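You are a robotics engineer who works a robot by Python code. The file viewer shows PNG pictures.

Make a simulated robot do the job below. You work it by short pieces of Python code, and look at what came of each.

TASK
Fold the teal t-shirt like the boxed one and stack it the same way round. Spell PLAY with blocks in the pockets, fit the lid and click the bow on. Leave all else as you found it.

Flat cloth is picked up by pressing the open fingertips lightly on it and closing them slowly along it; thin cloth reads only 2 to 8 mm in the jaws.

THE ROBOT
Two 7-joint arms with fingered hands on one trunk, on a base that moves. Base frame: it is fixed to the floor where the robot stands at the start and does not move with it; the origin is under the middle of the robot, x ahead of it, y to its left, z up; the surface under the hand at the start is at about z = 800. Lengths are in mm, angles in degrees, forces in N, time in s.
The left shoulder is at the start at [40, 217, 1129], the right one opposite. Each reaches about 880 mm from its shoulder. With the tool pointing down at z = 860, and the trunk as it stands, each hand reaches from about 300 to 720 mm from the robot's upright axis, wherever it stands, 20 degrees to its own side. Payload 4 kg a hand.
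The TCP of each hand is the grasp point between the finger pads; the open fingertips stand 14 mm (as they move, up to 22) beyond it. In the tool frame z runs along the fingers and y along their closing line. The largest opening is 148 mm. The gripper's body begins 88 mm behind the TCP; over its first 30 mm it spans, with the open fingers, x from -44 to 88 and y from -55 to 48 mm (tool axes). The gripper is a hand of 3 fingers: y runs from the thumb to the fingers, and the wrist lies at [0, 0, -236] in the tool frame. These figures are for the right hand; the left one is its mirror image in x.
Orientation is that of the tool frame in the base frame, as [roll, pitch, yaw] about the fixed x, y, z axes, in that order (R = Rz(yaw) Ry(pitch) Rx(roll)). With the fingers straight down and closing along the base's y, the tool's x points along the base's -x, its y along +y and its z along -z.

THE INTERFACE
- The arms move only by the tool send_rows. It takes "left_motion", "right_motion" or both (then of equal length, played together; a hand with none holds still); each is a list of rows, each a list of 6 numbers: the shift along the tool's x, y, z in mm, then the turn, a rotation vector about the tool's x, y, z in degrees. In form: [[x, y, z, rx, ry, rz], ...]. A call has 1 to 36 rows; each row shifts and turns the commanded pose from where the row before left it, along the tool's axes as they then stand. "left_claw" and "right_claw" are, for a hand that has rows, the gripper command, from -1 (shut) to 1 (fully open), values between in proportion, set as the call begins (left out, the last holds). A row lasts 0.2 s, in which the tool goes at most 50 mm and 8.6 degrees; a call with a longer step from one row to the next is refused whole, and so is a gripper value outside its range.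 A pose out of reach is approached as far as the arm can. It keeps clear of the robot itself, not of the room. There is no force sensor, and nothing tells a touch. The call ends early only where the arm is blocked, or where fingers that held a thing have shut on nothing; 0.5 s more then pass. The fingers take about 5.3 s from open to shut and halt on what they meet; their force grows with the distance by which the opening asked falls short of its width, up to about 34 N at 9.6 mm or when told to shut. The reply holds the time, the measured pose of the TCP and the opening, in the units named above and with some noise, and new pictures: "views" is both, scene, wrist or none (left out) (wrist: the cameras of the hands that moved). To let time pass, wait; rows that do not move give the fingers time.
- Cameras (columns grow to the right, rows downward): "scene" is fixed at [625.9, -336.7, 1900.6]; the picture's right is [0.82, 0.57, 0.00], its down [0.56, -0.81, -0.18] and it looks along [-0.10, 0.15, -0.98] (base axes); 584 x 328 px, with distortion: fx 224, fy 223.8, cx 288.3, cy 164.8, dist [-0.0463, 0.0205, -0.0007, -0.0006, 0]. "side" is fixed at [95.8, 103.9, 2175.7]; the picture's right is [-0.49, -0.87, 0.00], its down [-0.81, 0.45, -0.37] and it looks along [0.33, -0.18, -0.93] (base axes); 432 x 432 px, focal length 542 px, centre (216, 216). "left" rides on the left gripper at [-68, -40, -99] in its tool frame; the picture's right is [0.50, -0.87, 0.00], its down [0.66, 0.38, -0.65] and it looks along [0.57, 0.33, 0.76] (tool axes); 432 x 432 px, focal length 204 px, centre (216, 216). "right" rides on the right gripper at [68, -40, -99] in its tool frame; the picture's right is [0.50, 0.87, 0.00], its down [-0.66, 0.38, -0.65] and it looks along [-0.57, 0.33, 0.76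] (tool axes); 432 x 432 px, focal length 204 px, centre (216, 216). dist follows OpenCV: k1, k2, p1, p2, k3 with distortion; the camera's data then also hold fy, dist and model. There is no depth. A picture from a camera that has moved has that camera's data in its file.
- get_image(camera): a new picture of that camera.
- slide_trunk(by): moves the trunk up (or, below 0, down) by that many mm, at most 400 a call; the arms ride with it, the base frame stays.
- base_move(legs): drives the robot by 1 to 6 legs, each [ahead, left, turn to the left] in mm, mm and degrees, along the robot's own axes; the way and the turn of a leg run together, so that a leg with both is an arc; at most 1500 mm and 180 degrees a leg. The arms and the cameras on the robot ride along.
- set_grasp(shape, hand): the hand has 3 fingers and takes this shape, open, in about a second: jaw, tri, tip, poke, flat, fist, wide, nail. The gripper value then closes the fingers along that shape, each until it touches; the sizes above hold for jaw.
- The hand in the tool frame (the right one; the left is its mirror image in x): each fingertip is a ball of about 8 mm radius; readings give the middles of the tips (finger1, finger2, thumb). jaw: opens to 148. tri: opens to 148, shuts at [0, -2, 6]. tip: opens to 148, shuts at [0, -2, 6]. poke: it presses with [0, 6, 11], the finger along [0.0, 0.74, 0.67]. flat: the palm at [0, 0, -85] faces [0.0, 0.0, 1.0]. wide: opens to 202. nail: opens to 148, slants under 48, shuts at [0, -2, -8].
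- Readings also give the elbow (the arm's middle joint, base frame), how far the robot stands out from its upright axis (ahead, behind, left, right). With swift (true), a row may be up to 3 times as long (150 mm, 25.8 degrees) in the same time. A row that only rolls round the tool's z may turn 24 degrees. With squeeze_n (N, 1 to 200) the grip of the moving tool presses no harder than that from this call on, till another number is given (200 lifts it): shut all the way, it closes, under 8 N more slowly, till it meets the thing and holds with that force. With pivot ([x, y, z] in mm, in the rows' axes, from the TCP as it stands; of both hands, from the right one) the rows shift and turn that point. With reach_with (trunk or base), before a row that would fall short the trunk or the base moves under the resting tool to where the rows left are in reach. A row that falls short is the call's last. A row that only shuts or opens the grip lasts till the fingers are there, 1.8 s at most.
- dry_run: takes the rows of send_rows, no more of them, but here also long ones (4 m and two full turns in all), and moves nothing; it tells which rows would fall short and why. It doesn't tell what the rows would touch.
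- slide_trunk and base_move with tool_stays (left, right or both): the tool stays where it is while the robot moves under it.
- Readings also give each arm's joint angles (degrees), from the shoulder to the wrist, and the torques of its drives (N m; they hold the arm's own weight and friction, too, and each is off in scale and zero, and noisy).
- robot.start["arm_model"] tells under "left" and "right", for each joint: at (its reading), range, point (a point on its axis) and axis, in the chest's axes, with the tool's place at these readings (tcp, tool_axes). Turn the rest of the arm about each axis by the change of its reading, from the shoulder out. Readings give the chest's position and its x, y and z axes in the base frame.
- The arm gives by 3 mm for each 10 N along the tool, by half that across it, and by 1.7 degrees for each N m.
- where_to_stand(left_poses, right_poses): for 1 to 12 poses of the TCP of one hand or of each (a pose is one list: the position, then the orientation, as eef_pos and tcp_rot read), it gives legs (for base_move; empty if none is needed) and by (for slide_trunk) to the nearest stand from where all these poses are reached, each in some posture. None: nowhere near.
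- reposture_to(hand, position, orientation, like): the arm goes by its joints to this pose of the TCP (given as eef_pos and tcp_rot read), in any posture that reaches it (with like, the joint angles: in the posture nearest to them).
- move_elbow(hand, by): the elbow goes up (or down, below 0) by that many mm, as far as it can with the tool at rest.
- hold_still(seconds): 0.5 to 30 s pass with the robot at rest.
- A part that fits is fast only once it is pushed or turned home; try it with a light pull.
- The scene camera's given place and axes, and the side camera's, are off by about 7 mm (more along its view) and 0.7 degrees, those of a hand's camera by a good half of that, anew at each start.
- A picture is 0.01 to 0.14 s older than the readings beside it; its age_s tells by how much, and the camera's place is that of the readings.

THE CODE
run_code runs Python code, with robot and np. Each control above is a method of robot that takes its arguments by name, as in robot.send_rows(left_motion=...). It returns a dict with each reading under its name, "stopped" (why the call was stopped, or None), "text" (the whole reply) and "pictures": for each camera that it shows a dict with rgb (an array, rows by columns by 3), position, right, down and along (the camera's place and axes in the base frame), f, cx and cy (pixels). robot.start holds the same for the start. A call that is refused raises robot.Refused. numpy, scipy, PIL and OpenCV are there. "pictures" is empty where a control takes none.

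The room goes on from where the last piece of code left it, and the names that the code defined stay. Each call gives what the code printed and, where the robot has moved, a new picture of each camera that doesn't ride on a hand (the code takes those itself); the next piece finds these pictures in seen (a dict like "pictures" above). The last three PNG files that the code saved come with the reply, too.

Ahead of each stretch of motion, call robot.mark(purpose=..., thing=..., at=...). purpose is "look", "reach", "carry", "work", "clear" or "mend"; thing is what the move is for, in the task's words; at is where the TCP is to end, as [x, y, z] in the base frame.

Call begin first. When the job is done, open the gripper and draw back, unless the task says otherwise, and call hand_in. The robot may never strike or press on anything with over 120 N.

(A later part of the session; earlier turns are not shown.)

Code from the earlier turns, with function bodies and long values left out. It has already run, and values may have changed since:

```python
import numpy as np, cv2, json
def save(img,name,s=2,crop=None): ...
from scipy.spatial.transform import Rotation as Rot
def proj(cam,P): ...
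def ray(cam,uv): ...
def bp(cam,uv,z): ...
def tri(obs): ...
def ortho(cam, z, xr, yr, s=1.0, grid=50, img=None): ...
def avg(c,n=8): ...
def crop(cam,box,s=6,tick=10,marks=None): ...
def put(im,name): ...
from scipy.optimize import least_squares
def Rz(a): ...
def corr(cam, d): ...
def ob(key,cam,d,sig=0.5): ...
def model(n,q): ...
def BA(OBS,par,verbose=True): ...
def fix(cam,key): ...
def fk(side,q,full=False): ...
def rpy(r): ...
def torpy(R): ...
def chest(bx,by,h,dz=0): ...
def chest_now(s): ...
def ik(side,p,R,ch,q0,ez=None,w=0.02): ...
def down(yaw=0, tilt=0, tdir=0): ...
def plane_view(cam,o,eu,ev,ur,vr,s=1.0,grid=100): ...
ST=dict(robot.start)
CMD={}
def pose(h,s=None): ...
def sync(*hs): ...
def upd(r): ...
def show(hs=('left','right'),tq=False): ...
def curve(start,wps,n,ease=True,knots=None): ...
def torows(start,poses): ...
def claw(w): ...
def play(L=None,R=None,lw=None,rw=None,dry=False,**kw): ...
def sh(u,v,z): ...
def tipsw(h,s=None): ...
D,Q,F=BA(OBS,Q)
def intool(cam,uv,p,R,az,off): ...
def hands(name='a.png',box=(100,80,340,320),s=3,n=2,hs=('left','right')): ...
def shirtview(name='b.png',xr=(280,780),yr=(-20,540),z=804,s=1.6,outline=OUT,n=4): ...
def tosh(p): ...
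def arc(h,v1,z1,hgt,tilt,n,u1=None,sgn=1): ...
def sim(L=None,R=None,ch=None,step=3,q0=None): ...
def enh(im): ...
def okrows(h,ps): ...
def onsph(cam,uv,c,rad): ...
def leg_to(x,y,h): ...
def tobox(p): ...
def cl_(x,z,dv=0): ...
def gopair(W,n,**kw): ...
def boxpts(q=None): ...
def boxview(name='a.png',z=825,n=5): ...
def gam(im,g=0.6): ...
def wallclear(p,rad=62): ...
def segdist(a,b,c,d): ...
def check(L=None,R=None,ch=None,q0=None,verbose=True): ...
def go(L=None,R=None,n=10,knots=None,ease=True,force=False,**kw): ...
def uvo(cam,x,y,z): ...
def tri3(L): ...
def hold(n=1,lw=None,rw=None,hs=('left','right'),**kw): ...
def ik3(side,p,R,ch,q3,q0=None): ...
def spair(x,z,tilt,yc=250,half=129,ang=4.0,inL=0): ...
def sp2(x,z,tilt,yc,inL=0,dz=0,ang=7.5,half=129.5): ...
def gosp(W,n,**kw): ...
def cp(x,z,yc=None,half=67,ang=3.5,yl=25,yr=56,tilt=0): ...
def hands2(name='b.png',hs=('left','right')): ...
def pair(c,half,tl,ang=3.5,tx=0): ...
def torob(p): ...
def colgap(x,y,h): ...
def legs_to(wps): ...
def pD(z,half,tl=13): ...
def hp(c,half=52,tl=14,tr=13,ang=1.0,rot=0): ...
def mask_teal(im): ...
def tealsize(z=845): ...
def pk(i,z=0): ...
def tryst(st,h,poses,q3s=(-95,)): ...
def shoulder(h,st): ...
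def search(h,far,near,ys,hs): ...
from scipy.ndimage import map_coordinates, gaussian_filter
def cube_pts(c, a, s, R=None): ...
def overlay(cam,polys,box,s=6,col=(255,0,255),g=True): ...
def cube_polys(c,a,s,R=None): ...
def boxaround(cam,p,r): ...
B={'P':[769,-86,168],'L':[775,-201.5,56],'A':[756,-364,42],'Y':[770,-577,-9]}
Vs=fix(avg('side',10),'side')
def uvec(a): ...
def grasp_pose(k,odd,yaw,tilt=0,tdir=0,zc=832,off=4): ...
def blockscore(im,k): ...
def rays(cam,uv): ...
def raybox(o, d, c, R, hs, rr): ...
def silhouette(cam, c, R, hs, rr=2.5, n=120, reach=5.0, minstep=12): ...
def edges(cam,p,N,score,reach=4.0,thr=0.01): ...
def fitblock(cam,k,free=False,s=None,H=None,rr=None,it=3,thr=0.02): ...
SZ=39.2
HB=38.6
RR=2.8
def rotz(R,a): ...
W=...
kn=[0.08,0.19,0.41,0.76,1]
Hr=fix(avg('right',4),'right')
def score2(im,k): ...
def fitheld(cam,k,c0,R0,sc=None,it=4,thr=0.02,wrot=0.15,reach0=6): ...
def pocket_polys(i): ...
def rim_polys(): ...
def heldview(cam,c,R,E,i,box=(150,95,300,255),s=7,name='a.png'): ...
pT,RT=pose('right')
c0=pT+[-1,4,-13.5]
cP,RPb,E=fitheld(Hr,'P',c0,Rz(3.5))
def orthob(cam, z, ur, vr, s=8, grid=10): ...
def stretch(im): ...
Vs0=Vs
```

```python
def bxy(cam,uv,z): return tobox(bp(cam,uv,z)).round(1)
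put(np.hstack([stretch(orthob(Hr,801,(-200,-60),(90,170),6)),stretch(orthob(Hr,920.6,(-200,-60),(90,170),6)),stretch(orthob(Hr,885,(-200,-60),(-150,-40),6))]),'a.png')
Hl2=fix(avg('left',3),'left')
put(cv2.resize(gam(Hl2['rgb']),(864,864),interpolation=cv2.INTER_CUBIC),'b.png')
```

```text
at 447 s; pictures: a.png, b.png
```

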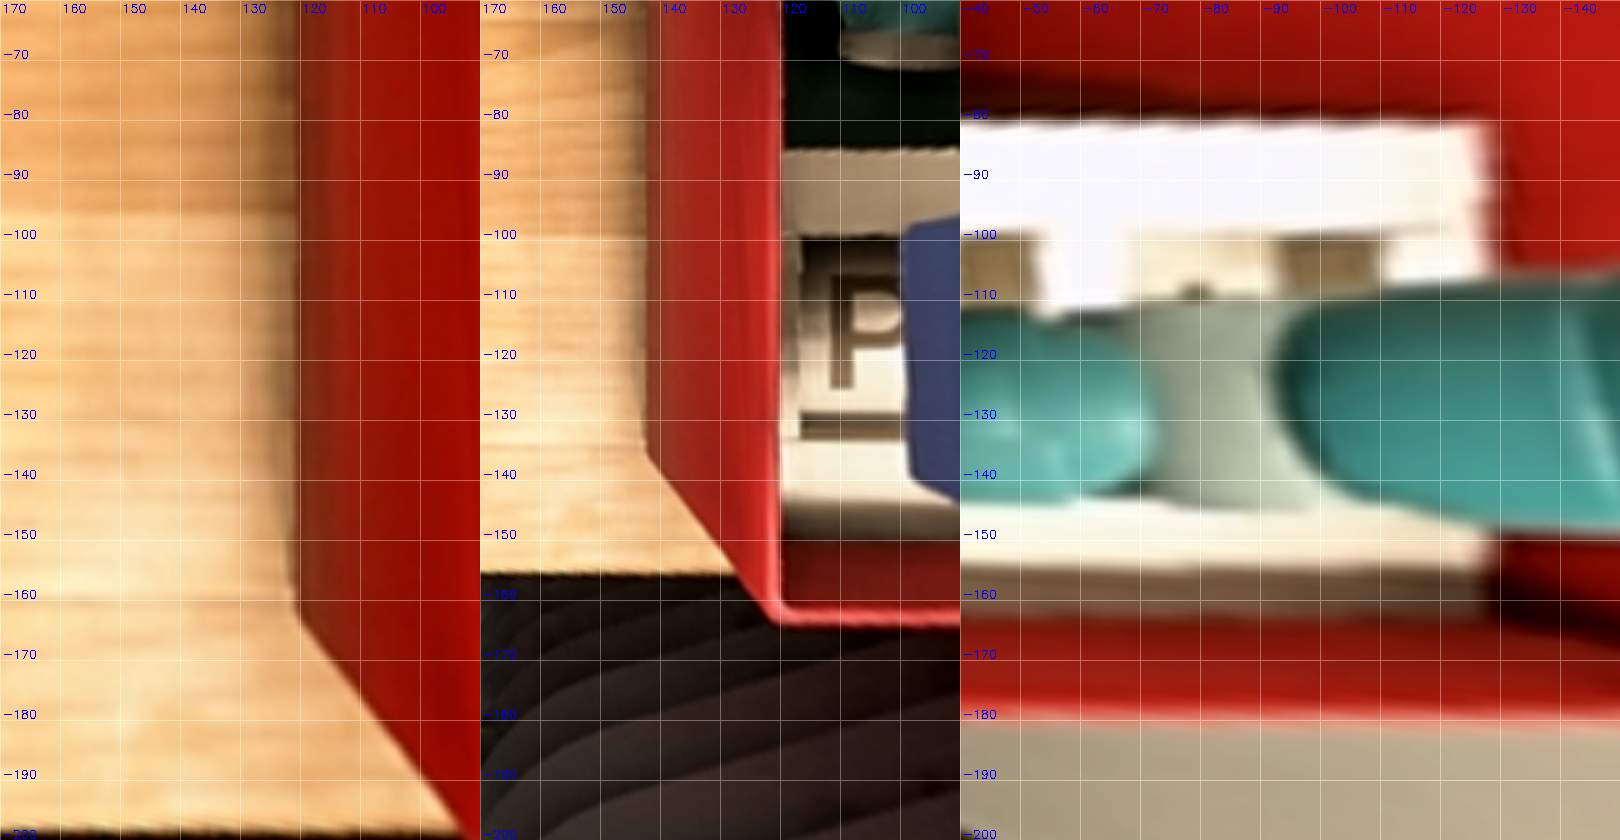

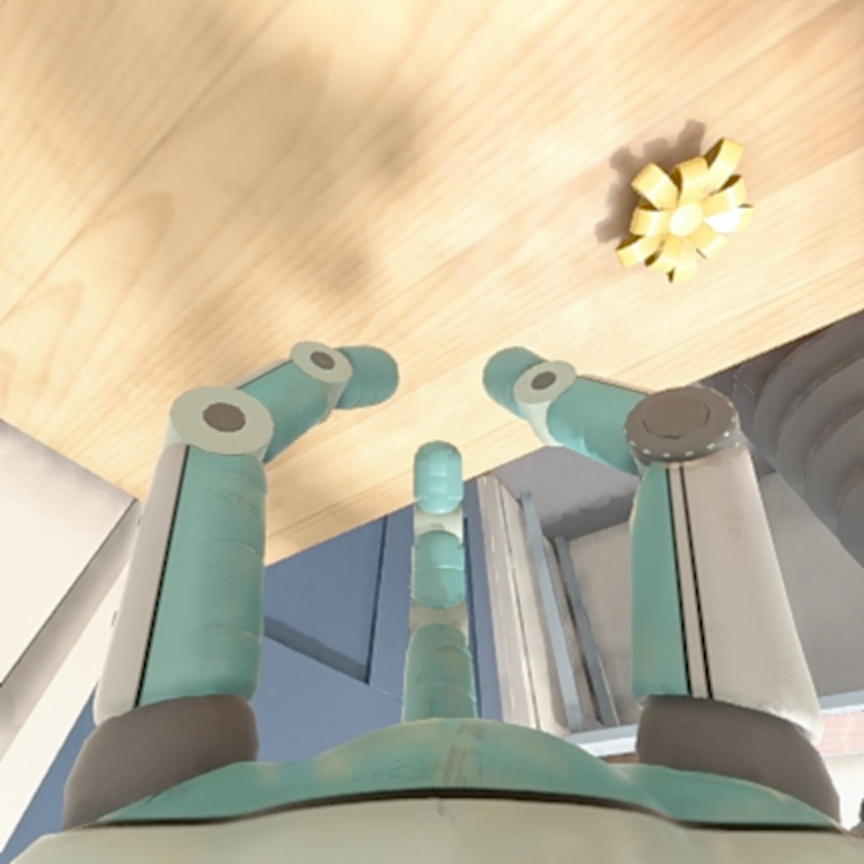

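```python
cP0,RP0,E0=fitheld(Hr,'P',c0,Rz(3.5),wrot=3)
bot=0.5*((cP-RPb@[0,0,SZ/2])+(cP0-RP0@[0,0,SZ/2])); print(bot,cP-RPb@[0,0,SZ/2])
def boxpt(u,v,z): return Rz(Q['ba'])@[u,v,0]+[Q['bx'],Q['by'],z]
def place_pose(bot,target,dyaw=0,Rfix=None):
    pT,RT=pose('right'); Rc=Rz(dyaw) if Rfix is None else Rfix
    want=np.array(target)+Rc@(pT-bot)
    return CMD['right'][0]+(want-pT),Rc@CMD['right'][1]
Rfix=Rot.from_euler('xyz',[1.0,-1.2,0.8],degrees=True).as_matrix()
tg=boxpt(-119.6,83.4,887.0)
pp=place_pose(bot,tg,Rfix=Rfix); print(pp[0])
robot.mark(purpose='carry',thing='block P',at=pp[0].tolist())
go(R=[(pp[0]+[0,0,22],pp[1]),pp],n=8)
show(('right',),tq=True); print(tipsw('right'))
Hr=fix(avg('right',4),'right')
c1,R1,E=fitheld(Hr,'P',tg+[0,0,SZ/2],Rz(3.5),wrot=0.5)
print(tobox(c1-R1@[0,0,SZ/2]))
heldview(Hr,c1,R1,E,0)
```

```text
P centre [402.6 -84.2 954.1] rpy [0.  1.4 3.3] n 116 mad 0.27
[401.7625396  -84.46139837 934.59659173] [401.45591926 -84.69649513 934.68643547]
[401.0881536  -94.86610713 920.29672514]
right [399.8 -96.4 920.3] [-174.3, 5.5, 64.6] dev [-1.3 -1.5  0. ] w 39.3 tips [[26.3, 15.4, 5.9], [-15.9, 9.0, 4.4], [-0.2, -27.8, 5.2]] 
   q [111.1, 17.9, -91.7, 115.7, -94.0, 101.9, -68.8] elb [530.0, -348.0, 1167.0] [14.62, -0.62, 6.25, -1.68, 0.21, -0.06, 0.11]
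t 448.7 stopped None base [74.4, -201.0, 21.2] chest [78.4, -198.9, 1038.4]
[[ 424.0380556   -79.71397631  910.41297445]
 [ 400.48963976 -114.80725247  916.57609701]
 [ 374.16030535  -84.70180585  917.91707912]]
P centre [400.4 -89.  907. ] rpy [3.1 0.5 3.9] n 120 mad 0.25
[-119.34730417   83.64553506  887.42332568]
at 449 s; pictures: scene, side, a.png
```

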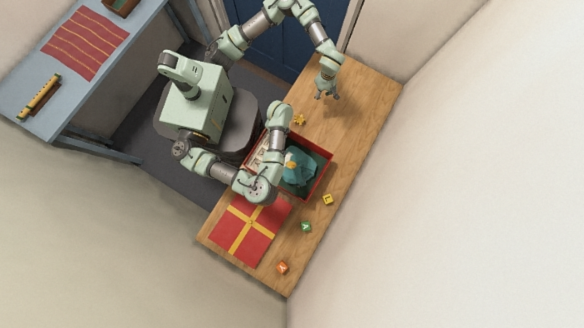

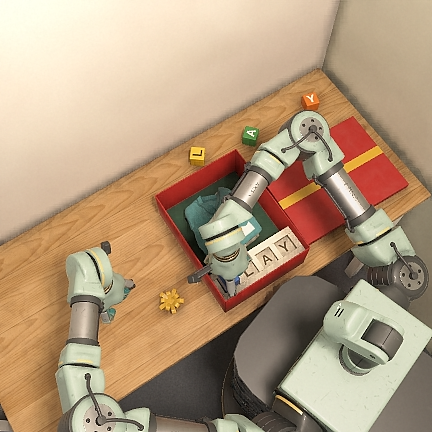

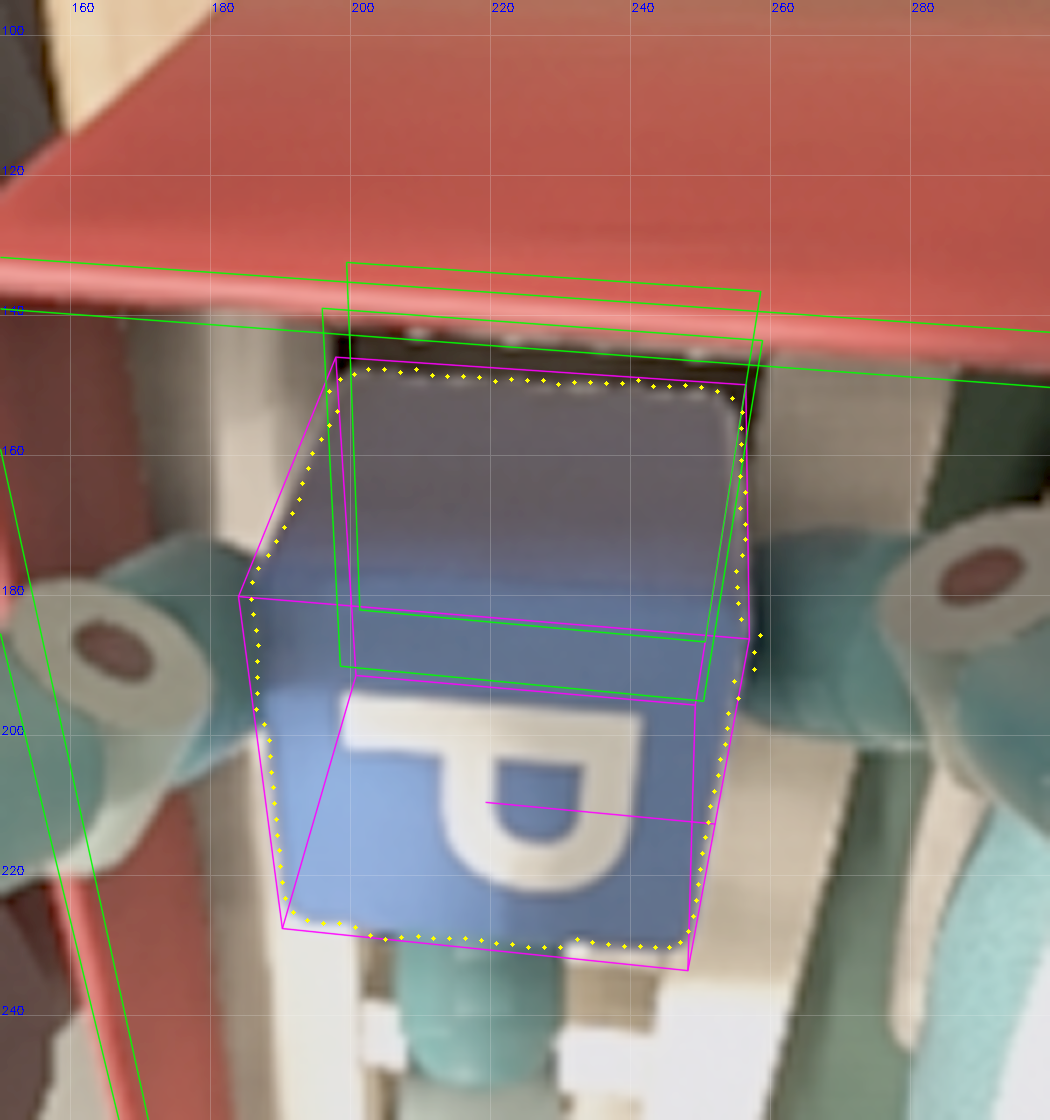

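```python
p2=(CMD['right'][0]+[0.2,0.2,-2.0],CMD['right'][1])
go(R=[p2],n=2)
robot.mark(purpose='clear',thing='block P',at=(p2[0]+[0,0,45]).tolist())
hold(1,rw=53,hs=('right',))
hold(2,rw=53,hs=('right',))
show(('right',)); print(tipsw('right'))
Hr=fix(avg('right',3),'right')
c1,R1,E=fitheld(Hr,'P',boxpt(-119.6,83.4,873+SZ/2),Rz(3.5),wrot=0.3)
print(tobox(c1))
heldview(Hr,c1,R1,E,0)
```

```text
right [400.2 -95.9 918. ] [-174.4, 5.5, 64.6] dev [-1.1 -1.2 -0.3] w 54.3 tips [[29.8, 16.7, 6.2], [-29.1, 17.5, 5.1], [0.0, -33.6, 5.8]] 
   q [110.8, 17.8, -91.9, 115.7, -94.2, 101.7, -68.7] elb [531.0, -347.0, 1165.0] 
t 451.1 stopped None base [74.4, -201.0, 21.2] chest [78.3, -198.9, 1038.4]
[[ 427.06991847  -76.64939209  907.37966213]
 [ 402.77993267 -129.91041636  914.03698016]
 [ 369.3790088   -81.52968647  915.51794625]]
P centre [401.1 -89.5 891. ] rpy [-13.5  -2.3   3.5] n 108 mad 0.26
[-118.53747678   81.95154833  891.02285615]
at 451 s; pictures: scene, side, a.png
```

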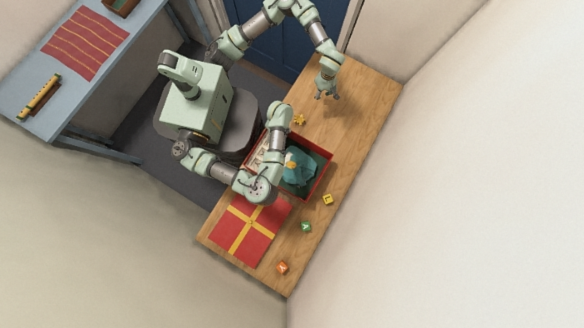

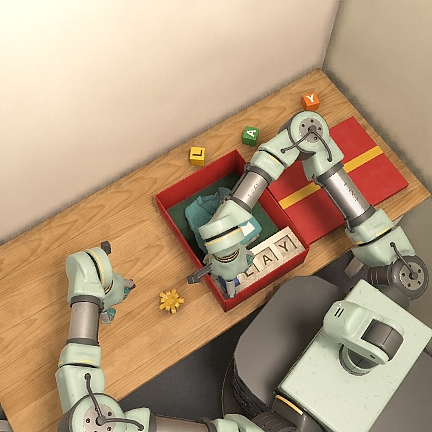

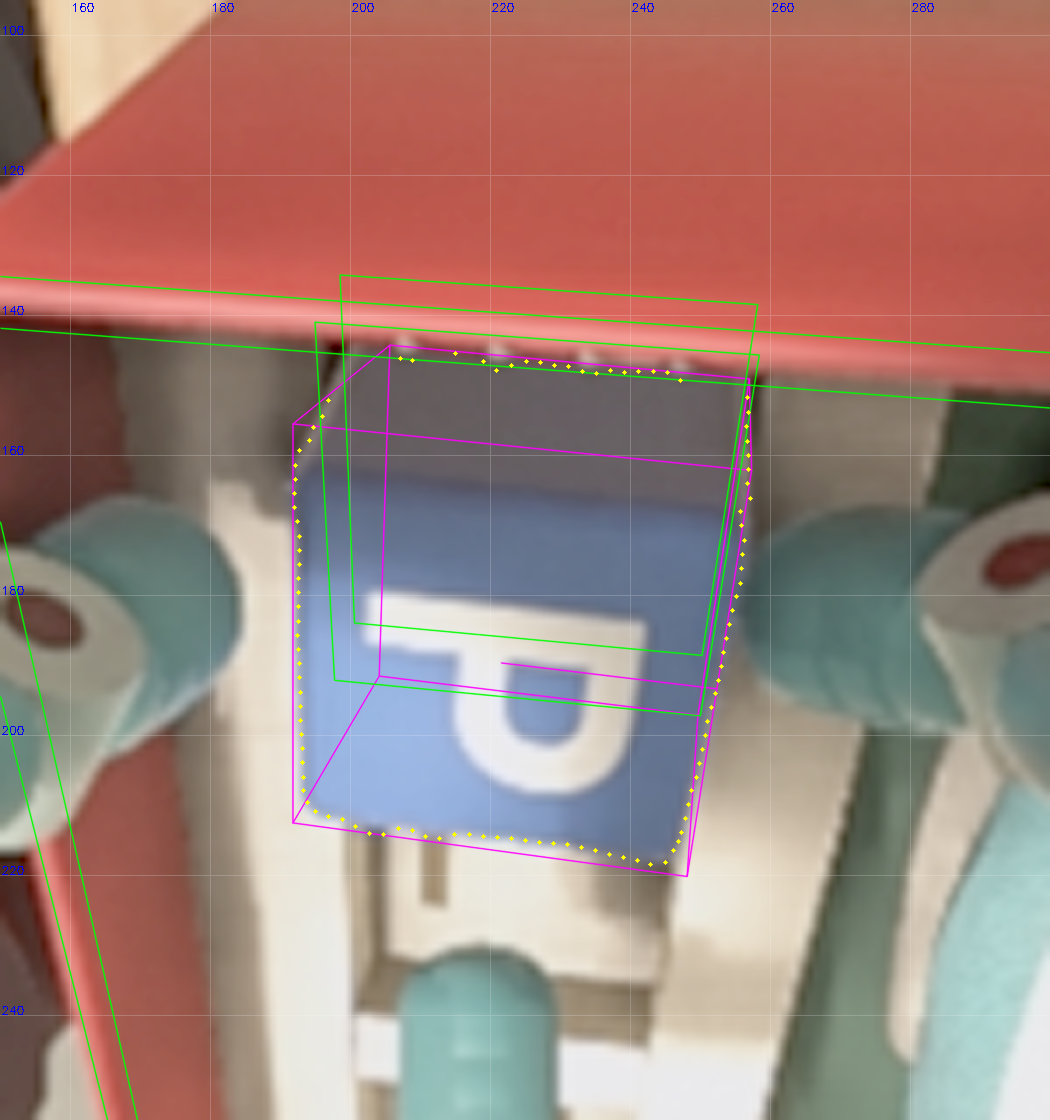

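```python
for z in(908,912,916):
    a,b=bp(Hr,(202.3,179.5),z),bp(Hr,(242.3,184),z); print(z,np.linalg.norm(a-b).round(2),tobox(a).round(1),tobox(b).round(1))
gL=grasp_pose('L',B['L'][2]+90,B['L'][2]+180,0,0,832.3)
Rc=CMD['right'][1]; pc=CMD['right'][0]
W=[(pc+[1,0,45],Rc),((520,-125,975),down(B['L'][2]+183,5,20)),((720,-190,965),gL[1]),(gL[0]+[-4,0,85],gL[1]),(gL[0]+[0,0,50],gL[1])]
go(R=W,n=18,dry=True)
```

```text
908 25.45 [-132.    91.4  908. ] [-106.6   90.8  908. ]
912 24.51 [-131.2   94.1  912. ] [-106.7   93.5  912. ]
916 23.58 [-130.4   96.7  916. ] [-106.8   96.1  916. ]
check: wall 23 arm-arm 265 err 0.0 elbow z 1121 joint margin 31 {'left': ([127, 34, -121, 93, -90, 97, -92], [214, 282, 1216]), 'right': ([105, 21, -113, 44, -101, 107, -139], [545, -362, 1121])}
DRY every row is in reach
right fingertips at the last pose, as now bent (base frame): [[801.0, -183.0, 880.0], [769.0, -232.0, 881.0], [742.0, -180.0, 880.0]]
at 451 s; pictures: scene, side
```

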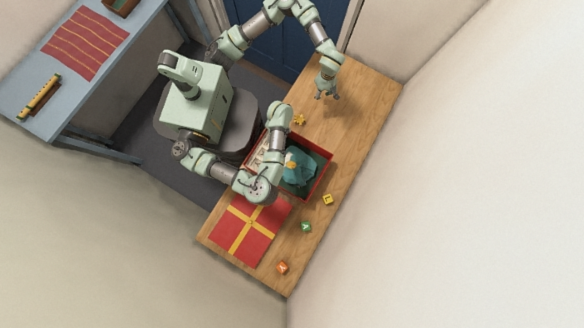

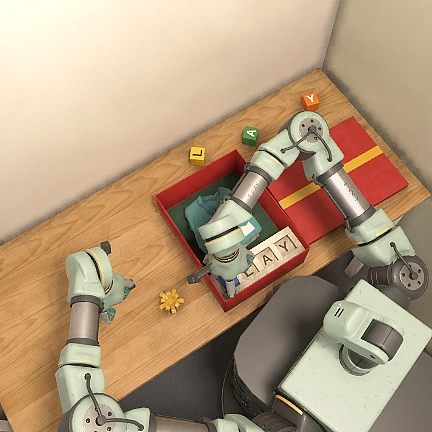

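```python
robot.mark(purpose='reach',thing='block L',at=gL[0].tolist())
go(R=W,n=20,rw=56)
show(('right',))
Hr=fix(avg('right',3),'right')
def fitview(cam,k,E,name='a.png',r=60):
    bx_=boxaround(cam,[*B[k][:2],825],r); im=overlay(cam,cube_polys([*B[k][:2],801+HB],B[k][2],SZ),bx_,7)
    for e in E: cv2.circle(im,tuple(np.round((e-bx_[:2])*7).astype(int)),2,(0,0,255),-1)
    put(im,name)
xL,E=fitblock(Hr,'L',thr=0.015); B['L']=list(xL[:3]); fitview(Hr,'L',E)
```

```text
right [ 771.8 -198.9  886.8] [-179.8, 0.0, 56.2] dev [ 0.1  0.4 -1.5] w 57.4 tips [[31.7, 16.9, 5.8], [-30.7, 17.5, 4.6], [-0.2, -36.0, 6.2]] 
   q [106.2, 21.9, -113.5, 47.5, -101.0, 106.2, -136.8] elb [545.0, -371.0, 1124.9] 
t 455.7 stopped None base [74.4, -201.0, 21.2] chest [79.2, -199.2, 1038.4]
L [ 776.16 -201.53   54.04   39.2    38.6     2.8 ] n 106 mad 0.72
at 456 s; pictures: scene, side, a.png
```

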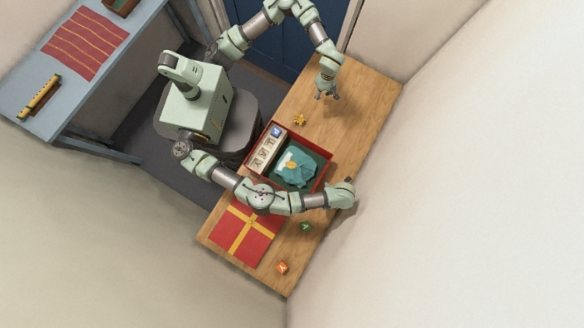

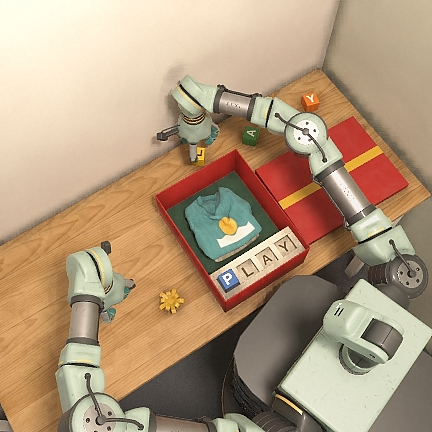

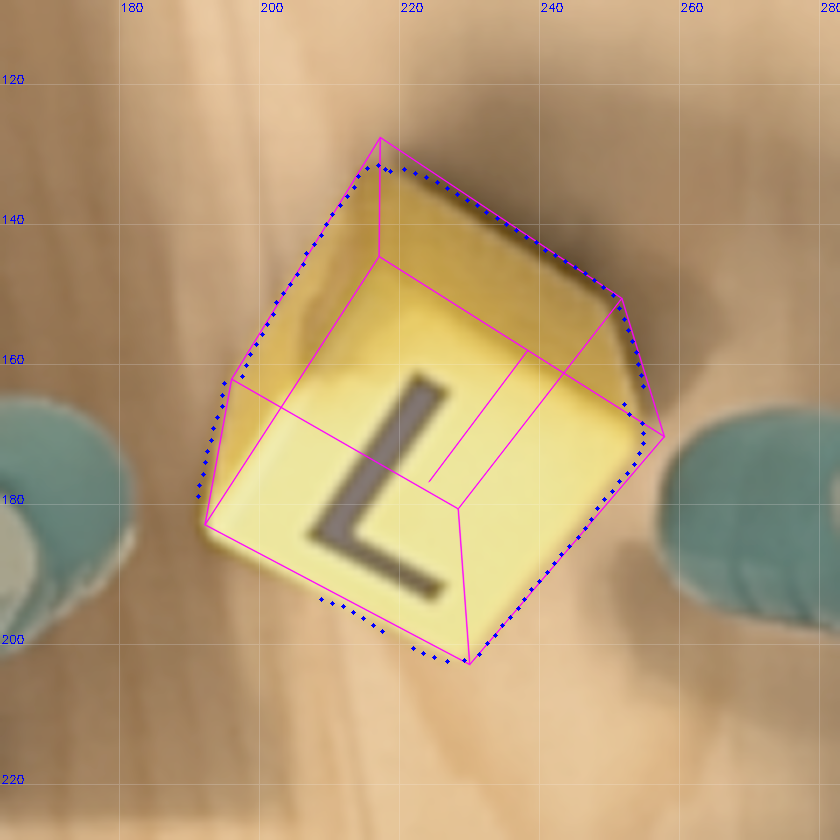

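```python
def edges_col(cam,p,N,score=None,reach=4.0,thr=None):
    im=np.sqrt(cam['rgb'].astype(float))*16
    ds=np.arange(-reach-1,reach+1.01,0.25); T=np.stack([-N[:,1],N[:,0]],1); v=0
    for t in(-1,0,1):
        X=p[:,None,:]+t*T[:,None,:]+ds[None,:,None]*N[:,None,:]
        v=v+np.stack([map_coordinates(im[...,c],[X[...,1]-0.5,X[...,0]-0.5],order=1,mode='nearest') for c in range(3)],-1)/3
    g=np.linalg.norm(v[:,:-6]-v[:,6:],axis=2); dd=ds[3:-3]; i=(g*np.exp(-(dd/(1.6*reach))**2)).argmax(1); out=[]
    for j in range(len(p)):
        if 0<i[j]<len(dd)-1 and g[j,i[j]]>8:
            w=np.maximum(g[j]-0.6*g[j,i[j]],0)*(np.abs(dd-dd[i[j]])<=1.25); out.append(p[j]+N[j]*(w@dd)/w.sum())
    return np.array(out)
edges_sc=edges; edges=edges_col
xL,E=fitblock(Hr,'L'); B['L']=list(xL[:3]); fitview(Hr,'L',E)
fitblock(Hr,'L',free=True);
```

```text
L [ 775.01 -202.5    54.9    39.2    38.6     2.8 ] n 120 mad 0.27
Traceback (most recent call last):
  File "code204", line 14, in <module>
    fitblock(Hr,'L',free=True);
    ~~~~~~~~^^^^^^^^^^^^^^^^^^
  File "code191", line 35, in fitblock
    p,N=silhouette(cam,np.array([x[0],x[1],801+x[4]/2]),Rz(x[2]),(x[3]/2,x[3]/2,x[4]/2),x[5]); E=edges(cam,p,N,sc,5 if i==0 else 3,thr); d=rays(cam,E)
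                                                                                                                                           ~~~~^^^^^^^
  File "code191", line 6, in rays
    uv=np.array(uv,float); d=np.outer((uv[:,0]-cam['cx'])/cam['f'],cam['right'])+np.outer((uv[:,1]-cam['cy'])/cam['f'],cam['down'])+np.array(cam['along'])
                                       ~~^^^^^
IndexError: too many indices for array: array is 1-dimensional, but 2 were indexed
at 456 s; pictures: a.png
```

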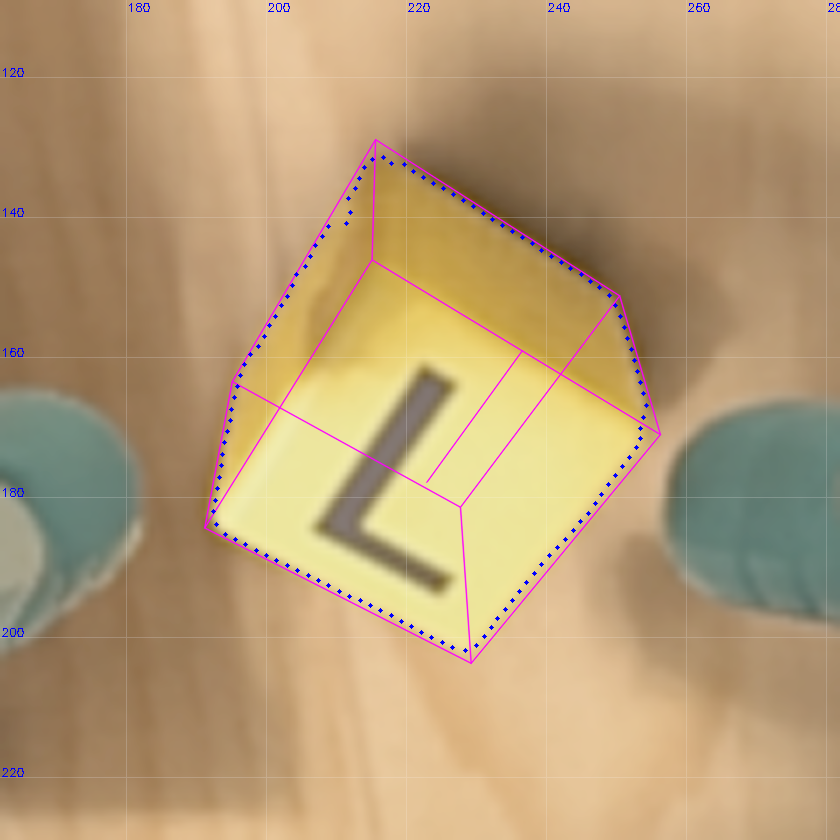

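```python
aL=B['L'][2]
gL=grasp_pose('L',aL+90,aL+180,0,0,834.3)
robot.mark(purpose='reach',thing='block L',at=gL[0].tolist())
go(R=[gL],n=6,rw=56)
hold(1,rw=0,hs=('right',),squeeze_n=15)
show(('right',)); tw=tipsw('right'); print(tw)
Hr=fix(avg('right',3),'right')
c1,R1,E=fitheld(Hr,'L',[*B['L'][:2],801+SZ/2],Rz(aL),wrot=0.5)
heldview(Hr,c1,R1,E,1)
```

```text
right [ 770.4 -199.6  838.9] [-179.7, 0.2, 55.2] dev [-1.3  0.6 -1.4] w 21.0 tips [[24.7, 13.6, 5.5], [-25.8, 14.3, 4.5], [-0.4, -0.6, 2.6]] 
   q [101.8, 23.2, -112.3, 50.4, -101.4, 100.8, -131.4] elb [551.0, -377.0, 1099.0] 
t 461.8 stopped None base [74.4, -201.0, 21.2] chest [79.2, -199.2, 1038.4]
[[ 795.62926951 -187.07886973  833.24268114]
 [ 767.38949084 -228.94627861  834.41527408]
 [ 769.66268118 -199.58570821  836.3045893 ]]
L centre [ 772.1 -202.   821.6] rpy [-1.  -1.  54.2] n 66 mad 0.32
at 462 s; pictures: scene, side, a.png
```

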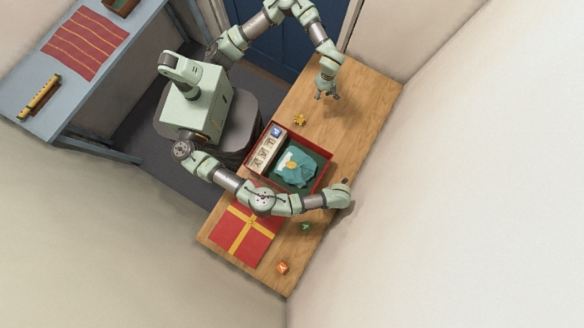

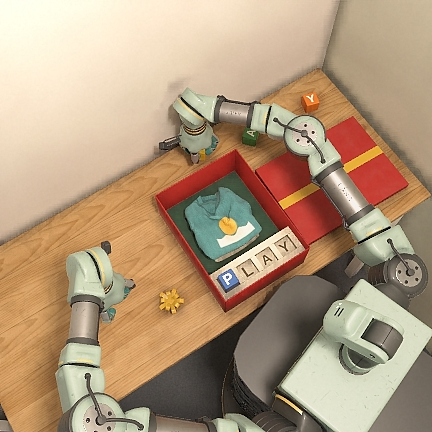

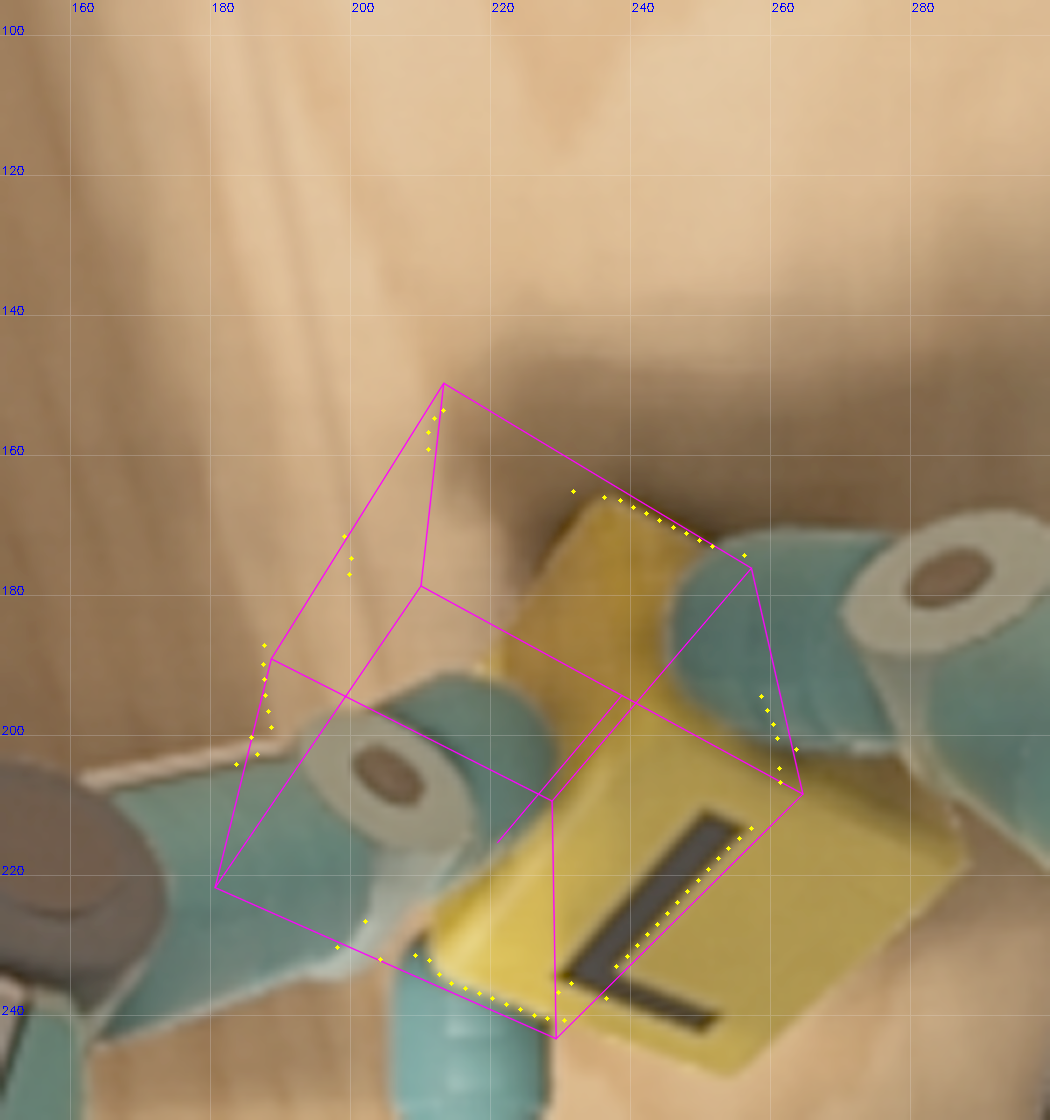

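```python
pT,RT=pose('right')
cg=pT+RT@[-0.5,24.5,0]; cg[2]=801+SZ/2
c1,R1,E=fitheld(Hr,'L',cg,Rz(aL),wrot=0.5)
heldview(Hr,c1,R1,E,1,box=(160,120,310,280),name='b.png')
offL=RT.T@(c1-pT); print(offL)
R0=gL[1]; dA=3.5-aL; Rend=rotz(R0,dA)
hov=boxpt(-119.6,26.5,952)-Rend@offL
W=[(gL[0]+[-3,0,62],R0),((745,-195,972),rotz(R0,dA*0.12)),((600,-160,985),rotz(R0,dA*0.55)),(hov,Rend)]
go(R=W,n=20,dry=True)
```

```text
L centre [ 789.4 -214.1  820.9] rpy [ 6.   1.3 53.4] n 105 mad 0.32
[-0.95498691 23.97054868 17.88778673]
check: wall 24 arm-arm 306 err 0.0 elbow z 1113 joint margin 24 {'left': ([127, 34, -121, 93, -90, 97, -92], [215, 282, 1216]), 'right': ([116, 22, -86, 120, -97, 108, -8], [520, -374, 1196])}
DRY every row is in reach
right fingertips at the last pose, as now bent (base frame): [[428.0, -134.0, 964.0], [377.0, -138.0, 965.0], [402.0, -121.0, 967.0]]
at 462 s; pictures: scene, side, b.png
```

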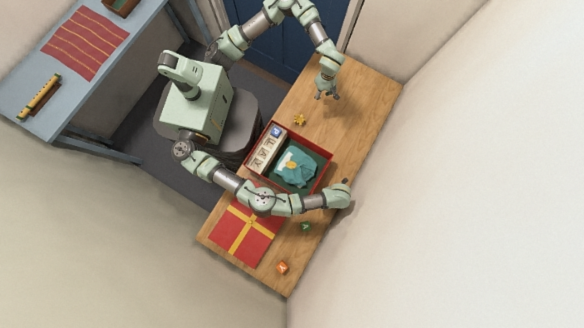

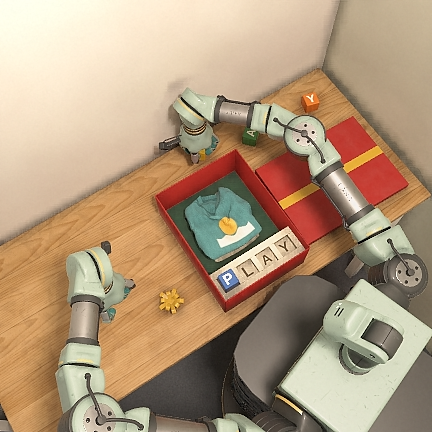

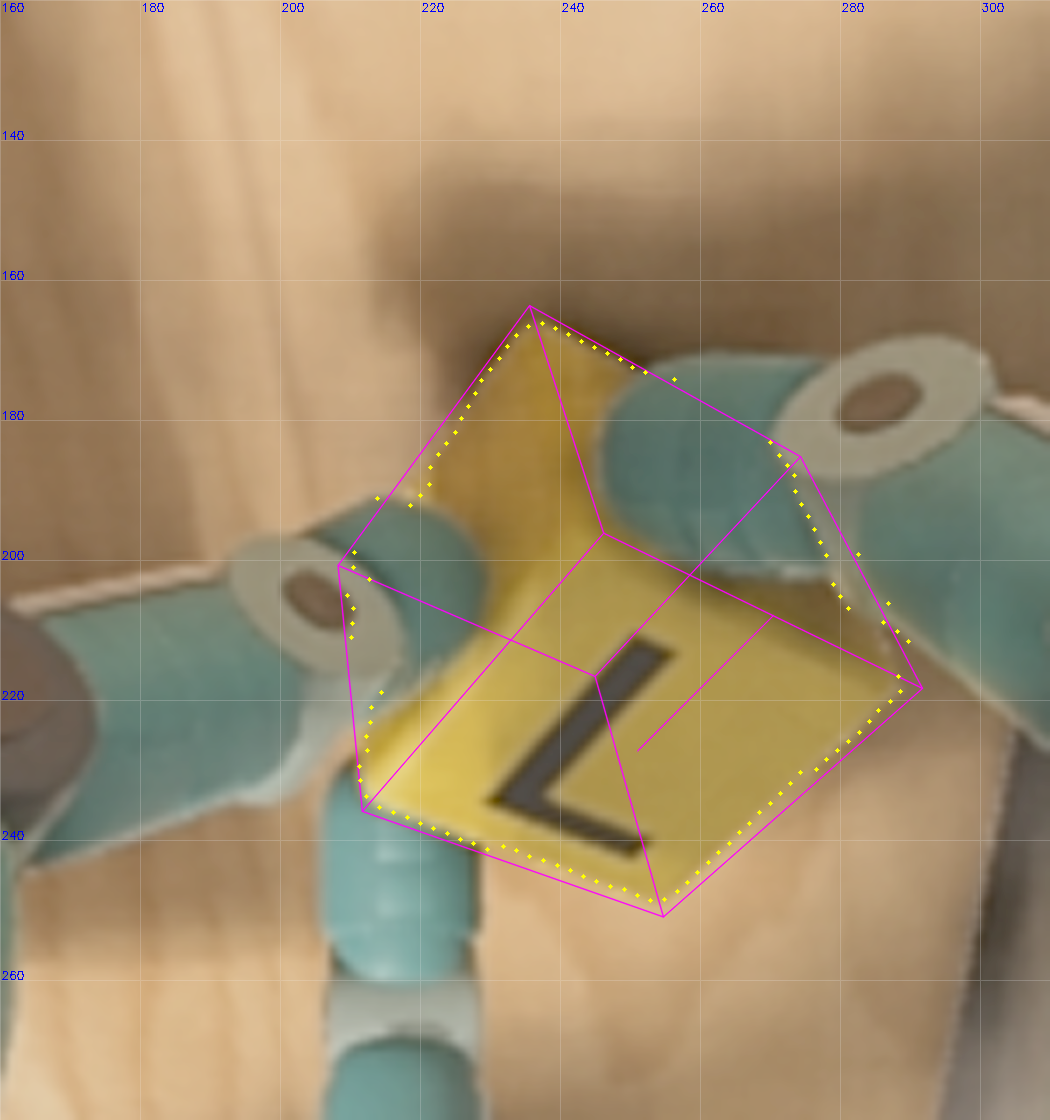

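```python
robot.mark(purpose='carry',thing='block L',at=hov.tolist())
go(R=[(gL[0]+[-2,0,45],R0)],n=5)
show(('right',))
Hr=fix(avg('right',3),'right')
def fingermask(cam):
    # pixels covered by the fingers (capsule model from the tip readings)
    pT,RT=pose('right'); m=np.zeros(cam['rgb'].shape[:2],np.uint8); o=np.array(cam['position']); segs=[]
    for t,az in zip(ST['right_fingertips'],(30,150,270)):
        t=np.array(t); e=uvec(az); r=t@e
        segs+= [(t,t+15*e+[0,0,-14],9.5),(t+15*e+[0,0,-14],e*(37.5+(r-8)*0.82)+[0,0,-38],11)]
    return [(pT+RT@a,pT+RT@b,r) for a,b,r in segs]
def occluded(cam,E,c):
    o=np.array(cam['position']); d=rays(cam,E); bad=np.zeros(len(E),bool)
    for a,b,r in fingermask(cam):
        for q in np.linspace(a,b,8):
            t=(q-o)@d.T; bad|=np.linalg.norm(o+t[:,None]*d-q,axis=1)<r+1
    return bad
def edges_m(cam,p,N,score=None,reach=4.0,thr=None):
    k=~occluded(cam,p,None); return edges_col(cam,p[k],N[k],score,reach,thr)
edges=edges_m
pT,RT=pose('right')
c1,R1,E=fitheld(Hr,'L',pT+RT@offL,Rz(aL),wrot=0.05)
heldview(Hr,c1,R1,E,1,box=(160,120,310,280),name='b.png'); print(RT.T@(c1-pT))
```

```text
right [ 768.9 -199.9  884. ] [-179.7, 0.2, 55.2] dev [-0.8  0.3 -1.3] w 20.2 tips [[23.4, 12.7, 5.2], [-25.8, 14.3, 4.5], [-0.3, 0.9, 4.0]] 
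   q [106.2, 22.5, -113.5, 48.9, -100.9, 105.8, -134.9] elb [545.0, -375.0, 1125.0] 
t 463.4 stopped None base [74.4, -201.0, 21.2] chest [79.2, -199.2, 1038.4]
L centre [ 788.2 -214.7  865.6] rpy [-0.2 -6.6 62.7] n 54 mad 0.14
[-1.11051808 24.40398616 18.25893479]
at 463 s; pictures: scene, side, b.png
```

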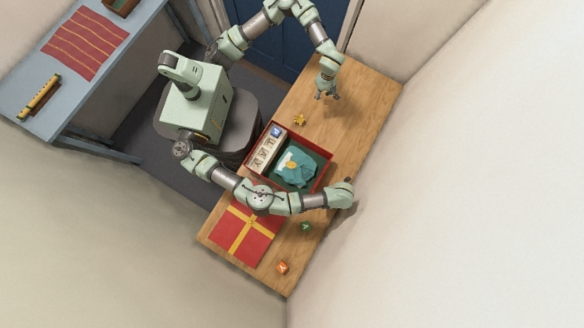

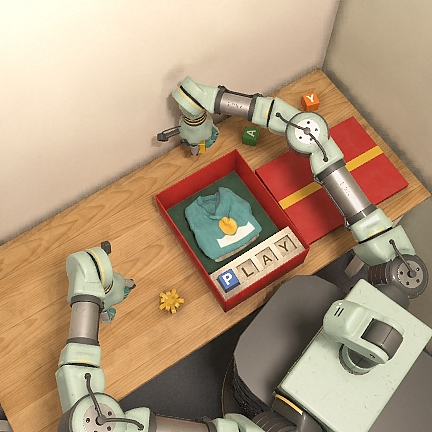

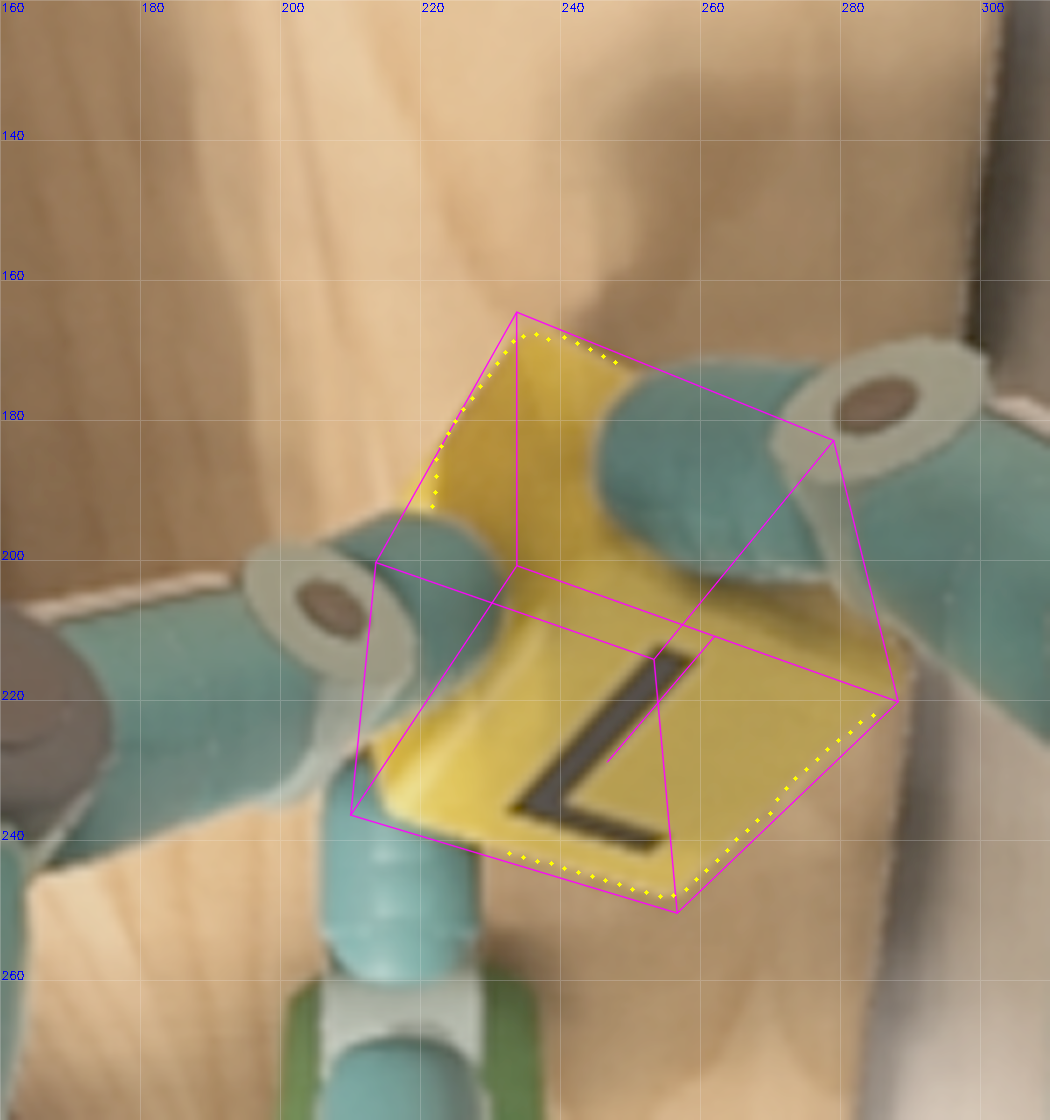

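```python
def camat(cam,pT0,RT0,p1,R1):
    c=dict(cam); M=R1@RT0.T; c['position']=p1+M@(np.array(cam['position'])-pT0)
    for k in('right','down','along'): c[k]=M@np.array(cam[k])
    return c
pT,RT=pose('right')
c_old=camat(Hr,pT,RT,np.array([771.8,-198.9,886.8]),Rot.from_euler('xyz',[-179.8,0,56.2],degrees=True).as_matrix())
pxo=[(222.4,161.1),(227.3,164),(206.7,184.4),(225.3,194.3),(227,191.7),(213.6,184.1)]
LET={'L':np.array([Rz(-aL)@(bp(c_old,u,801+SZ)-[*B['L'][:2],801+SZ/2]) for u in pxo])}; print(LET['L'].round(1))
def fitlet(cam,k,px,c0,R0,it=3):
    o=np.array(cam['position']); hs=(SZ/2,)*3; x=np.zeros(6); c0=np.array(c0,float); px=np.array(px,float); E=None
    M=lambda v:Rot.from_rotvec(np.radians(v[3:])).as_matrix()@R0
    for i in range(it+1):
        if i: p,N=silhouette(cam,c0+x[:3],M(x),hs,RR); E=edges(cam,p,N,None,3); d=rays(cam,E)
        def res(v):
            a=((proj(cam,LET[k]@M(v).T+c0+v[:3])-px)*0.9).ravel()
            return np.r_[a,0.02*v] if E is None else np.r_[a,0.5*raybox(o,d,c0+v[:3],M(v),hs,RR),0.01*v]
        jac=lambda v:np.stack([(res(v+0.1*e)-res(v-0.1*e))/0.2 for e in np.eye(6)],1)
        r_=least_squares(res,x,jac,loss='soft_l1',f_scale=0.3); x=r_.x
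    R=M(x); yaw=np.degrees(np.arctan2(R[1,0],R[0,0]))
    print(k,'centre',(c0+x[:3]).round(1),'yaw %.1f'%yaw,'up',R[:,2].round(3),'tilt %.1f'%np.degrees(np.arccos(R[2,2])),'let res',np.abs(r_.fun[:2*len(px)]).mean().round(2),'n',len(E))
    return c0+x[:3],R,E
pxL=[(254.3,212.1),(259.9,214.1),(232.6,235.9),(252.6,241.9),(255.3,239.4),(240.3,234.7)]
c1,R1,E=fitlet(Hr,'L',pxL,pT+RT@offL,Rz(aL))
heldview(Hr,c1,R1,E,1,box=(160,120,310,280),name='b.png'); print(RT.T@(c1-pT)); print((tipsw('right')-c1)@R1)
```

```text
[[ 12.7   8.4  19.6]
 [ 12.6   3.8  19.6]
 [-12.2   8.3  19.6]
 [-12.4 -10.7  19.6]
 [ -9.3 -10.5  19.6]
 [ -8.9   3.5  19.6]]
L centre [ 788.4 -215.3  865. ] yaw 54.2 up [ 0.132 -0.076  0.988] tilt 8.7 let res 0.18 n 54
[-1.50003369 24.88921358 18.86237804]
[[ 24.52812684  14.50869759  11.96318801]
 [-24.64289108  12.12550928  12.43373049]
 [  0.62068565  25.92051462  11.20510604]]
at 463 s; pictures: b.png
```

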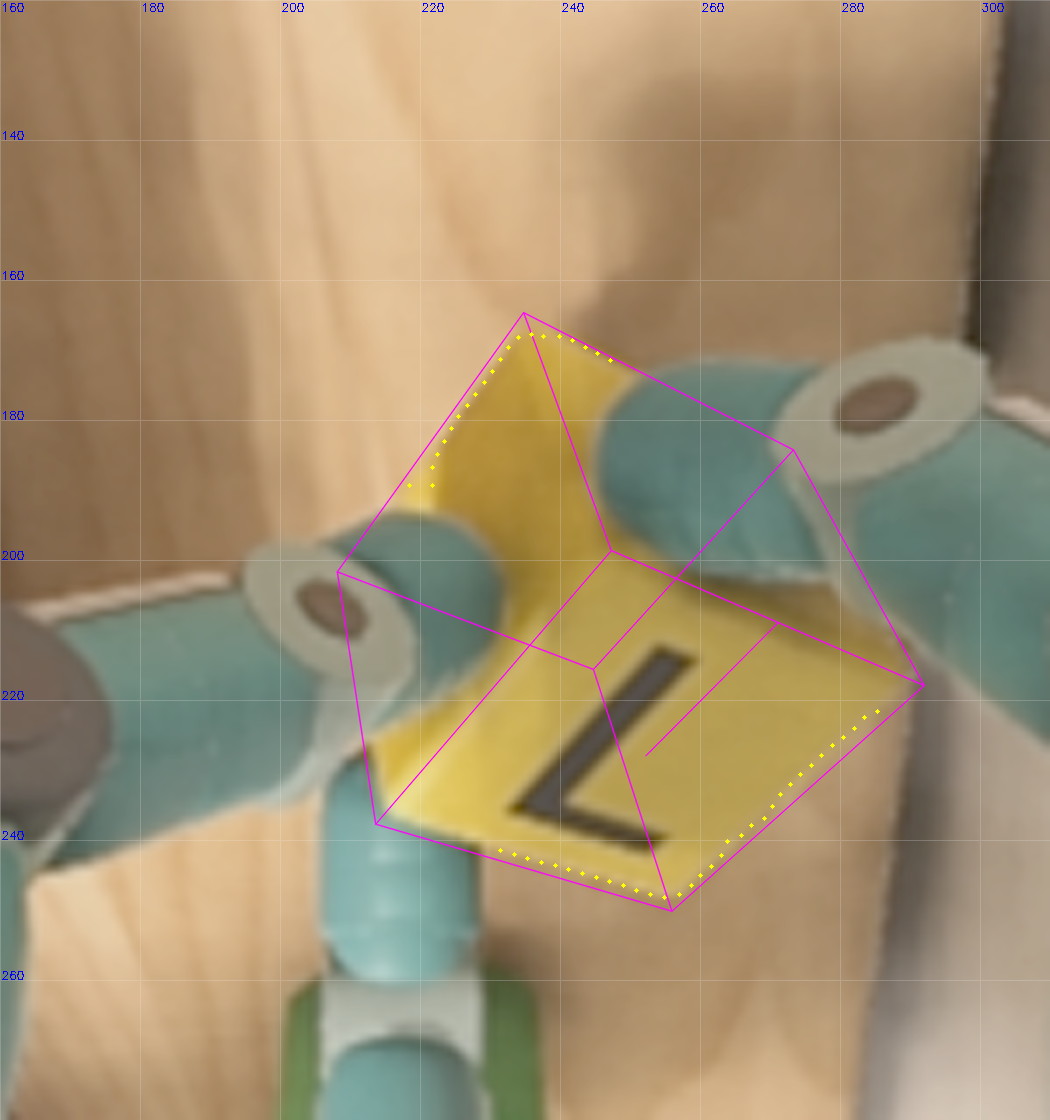

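```python
def carry_to(c,R,ct,Rt):
    # command that brings a held body from (c,R) to (ct,Rt)
    pT,RT=pose('right'); M=Rt@R.T; want=np.array(ct)+M@(pT-c)
    return CMD['right'][0]+(want-pT),M@CMD['right'][1]
sd=carry_to(c1,R1,[774,-215,801+SZ/2+0.8],Rz(30)); print(sd[0])
robot.mark(purpose='mend',thing='block L',at=sd[0].tolist())
go(R=[(sd[0]+[0,0,14],sd[1]),sd],n=7)
hold(1,rw=58,hs=('right',))
show(('right',))
B['L']=[774,-215,30]
gL=grasp_pose('L',30,240,0,0,834.3,off=2)
go(R=[(sd[0]+[0,0,22],sd[1]),(gL[0]+[0,0,26],gL[1])],n=7,rw=58)
show(('right',))
Hr=fix(avg('right',3),'right')
xL,E=fitblock(Hr,'L'); B['L']=list(xL[:3]); fitview(Hr,'L',E)
```

```text
[ 761.87625175 -191.14058075  837.73310525]
right [ 760.  -190.6  836. ] [171.5, -0.5, 31.0] dev [-1.9  0.5 -1.7] w 59.6 tips [[33.9, 19.5, 5.8], [-33.7, 20.2, 5.7], [-0.3, -36.5, 6.4]] 
   q [103.4, 21.8, -114.3, 58.7, -108.2, 100.1, -97.2] elb [549.0, -369.0, 1108.0] 
t 467.0 stopped None base [74.4, -201.0, 21.2] chest [79.1, -199.1, 1038.4]
right [ 775.1 -214.   864.4] [-179.8, 0.0, 60.1] dev [-0.6  0.  -1.9] w 57.7 tips [[32.3, 18.8, 6.2], [-32.3, 19.8, 6.6], [-0.3, -36.5, 6.4]] 
   q [104.7, 24.2, -114.0, 49.8, -100.3, 102.9, -139.4] elb [548.0, -385.0, 1115.0] 
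t 469.0 stopped None base [74.4, -201.0, 21.2] chest [79.2, -199.3, 1038.4]
L [ 773.84 -215.17   31.37   39.2    38.6     2.8 ] n 114 mad 0.31
at 469 s; pictures: scene, side, a.png
```

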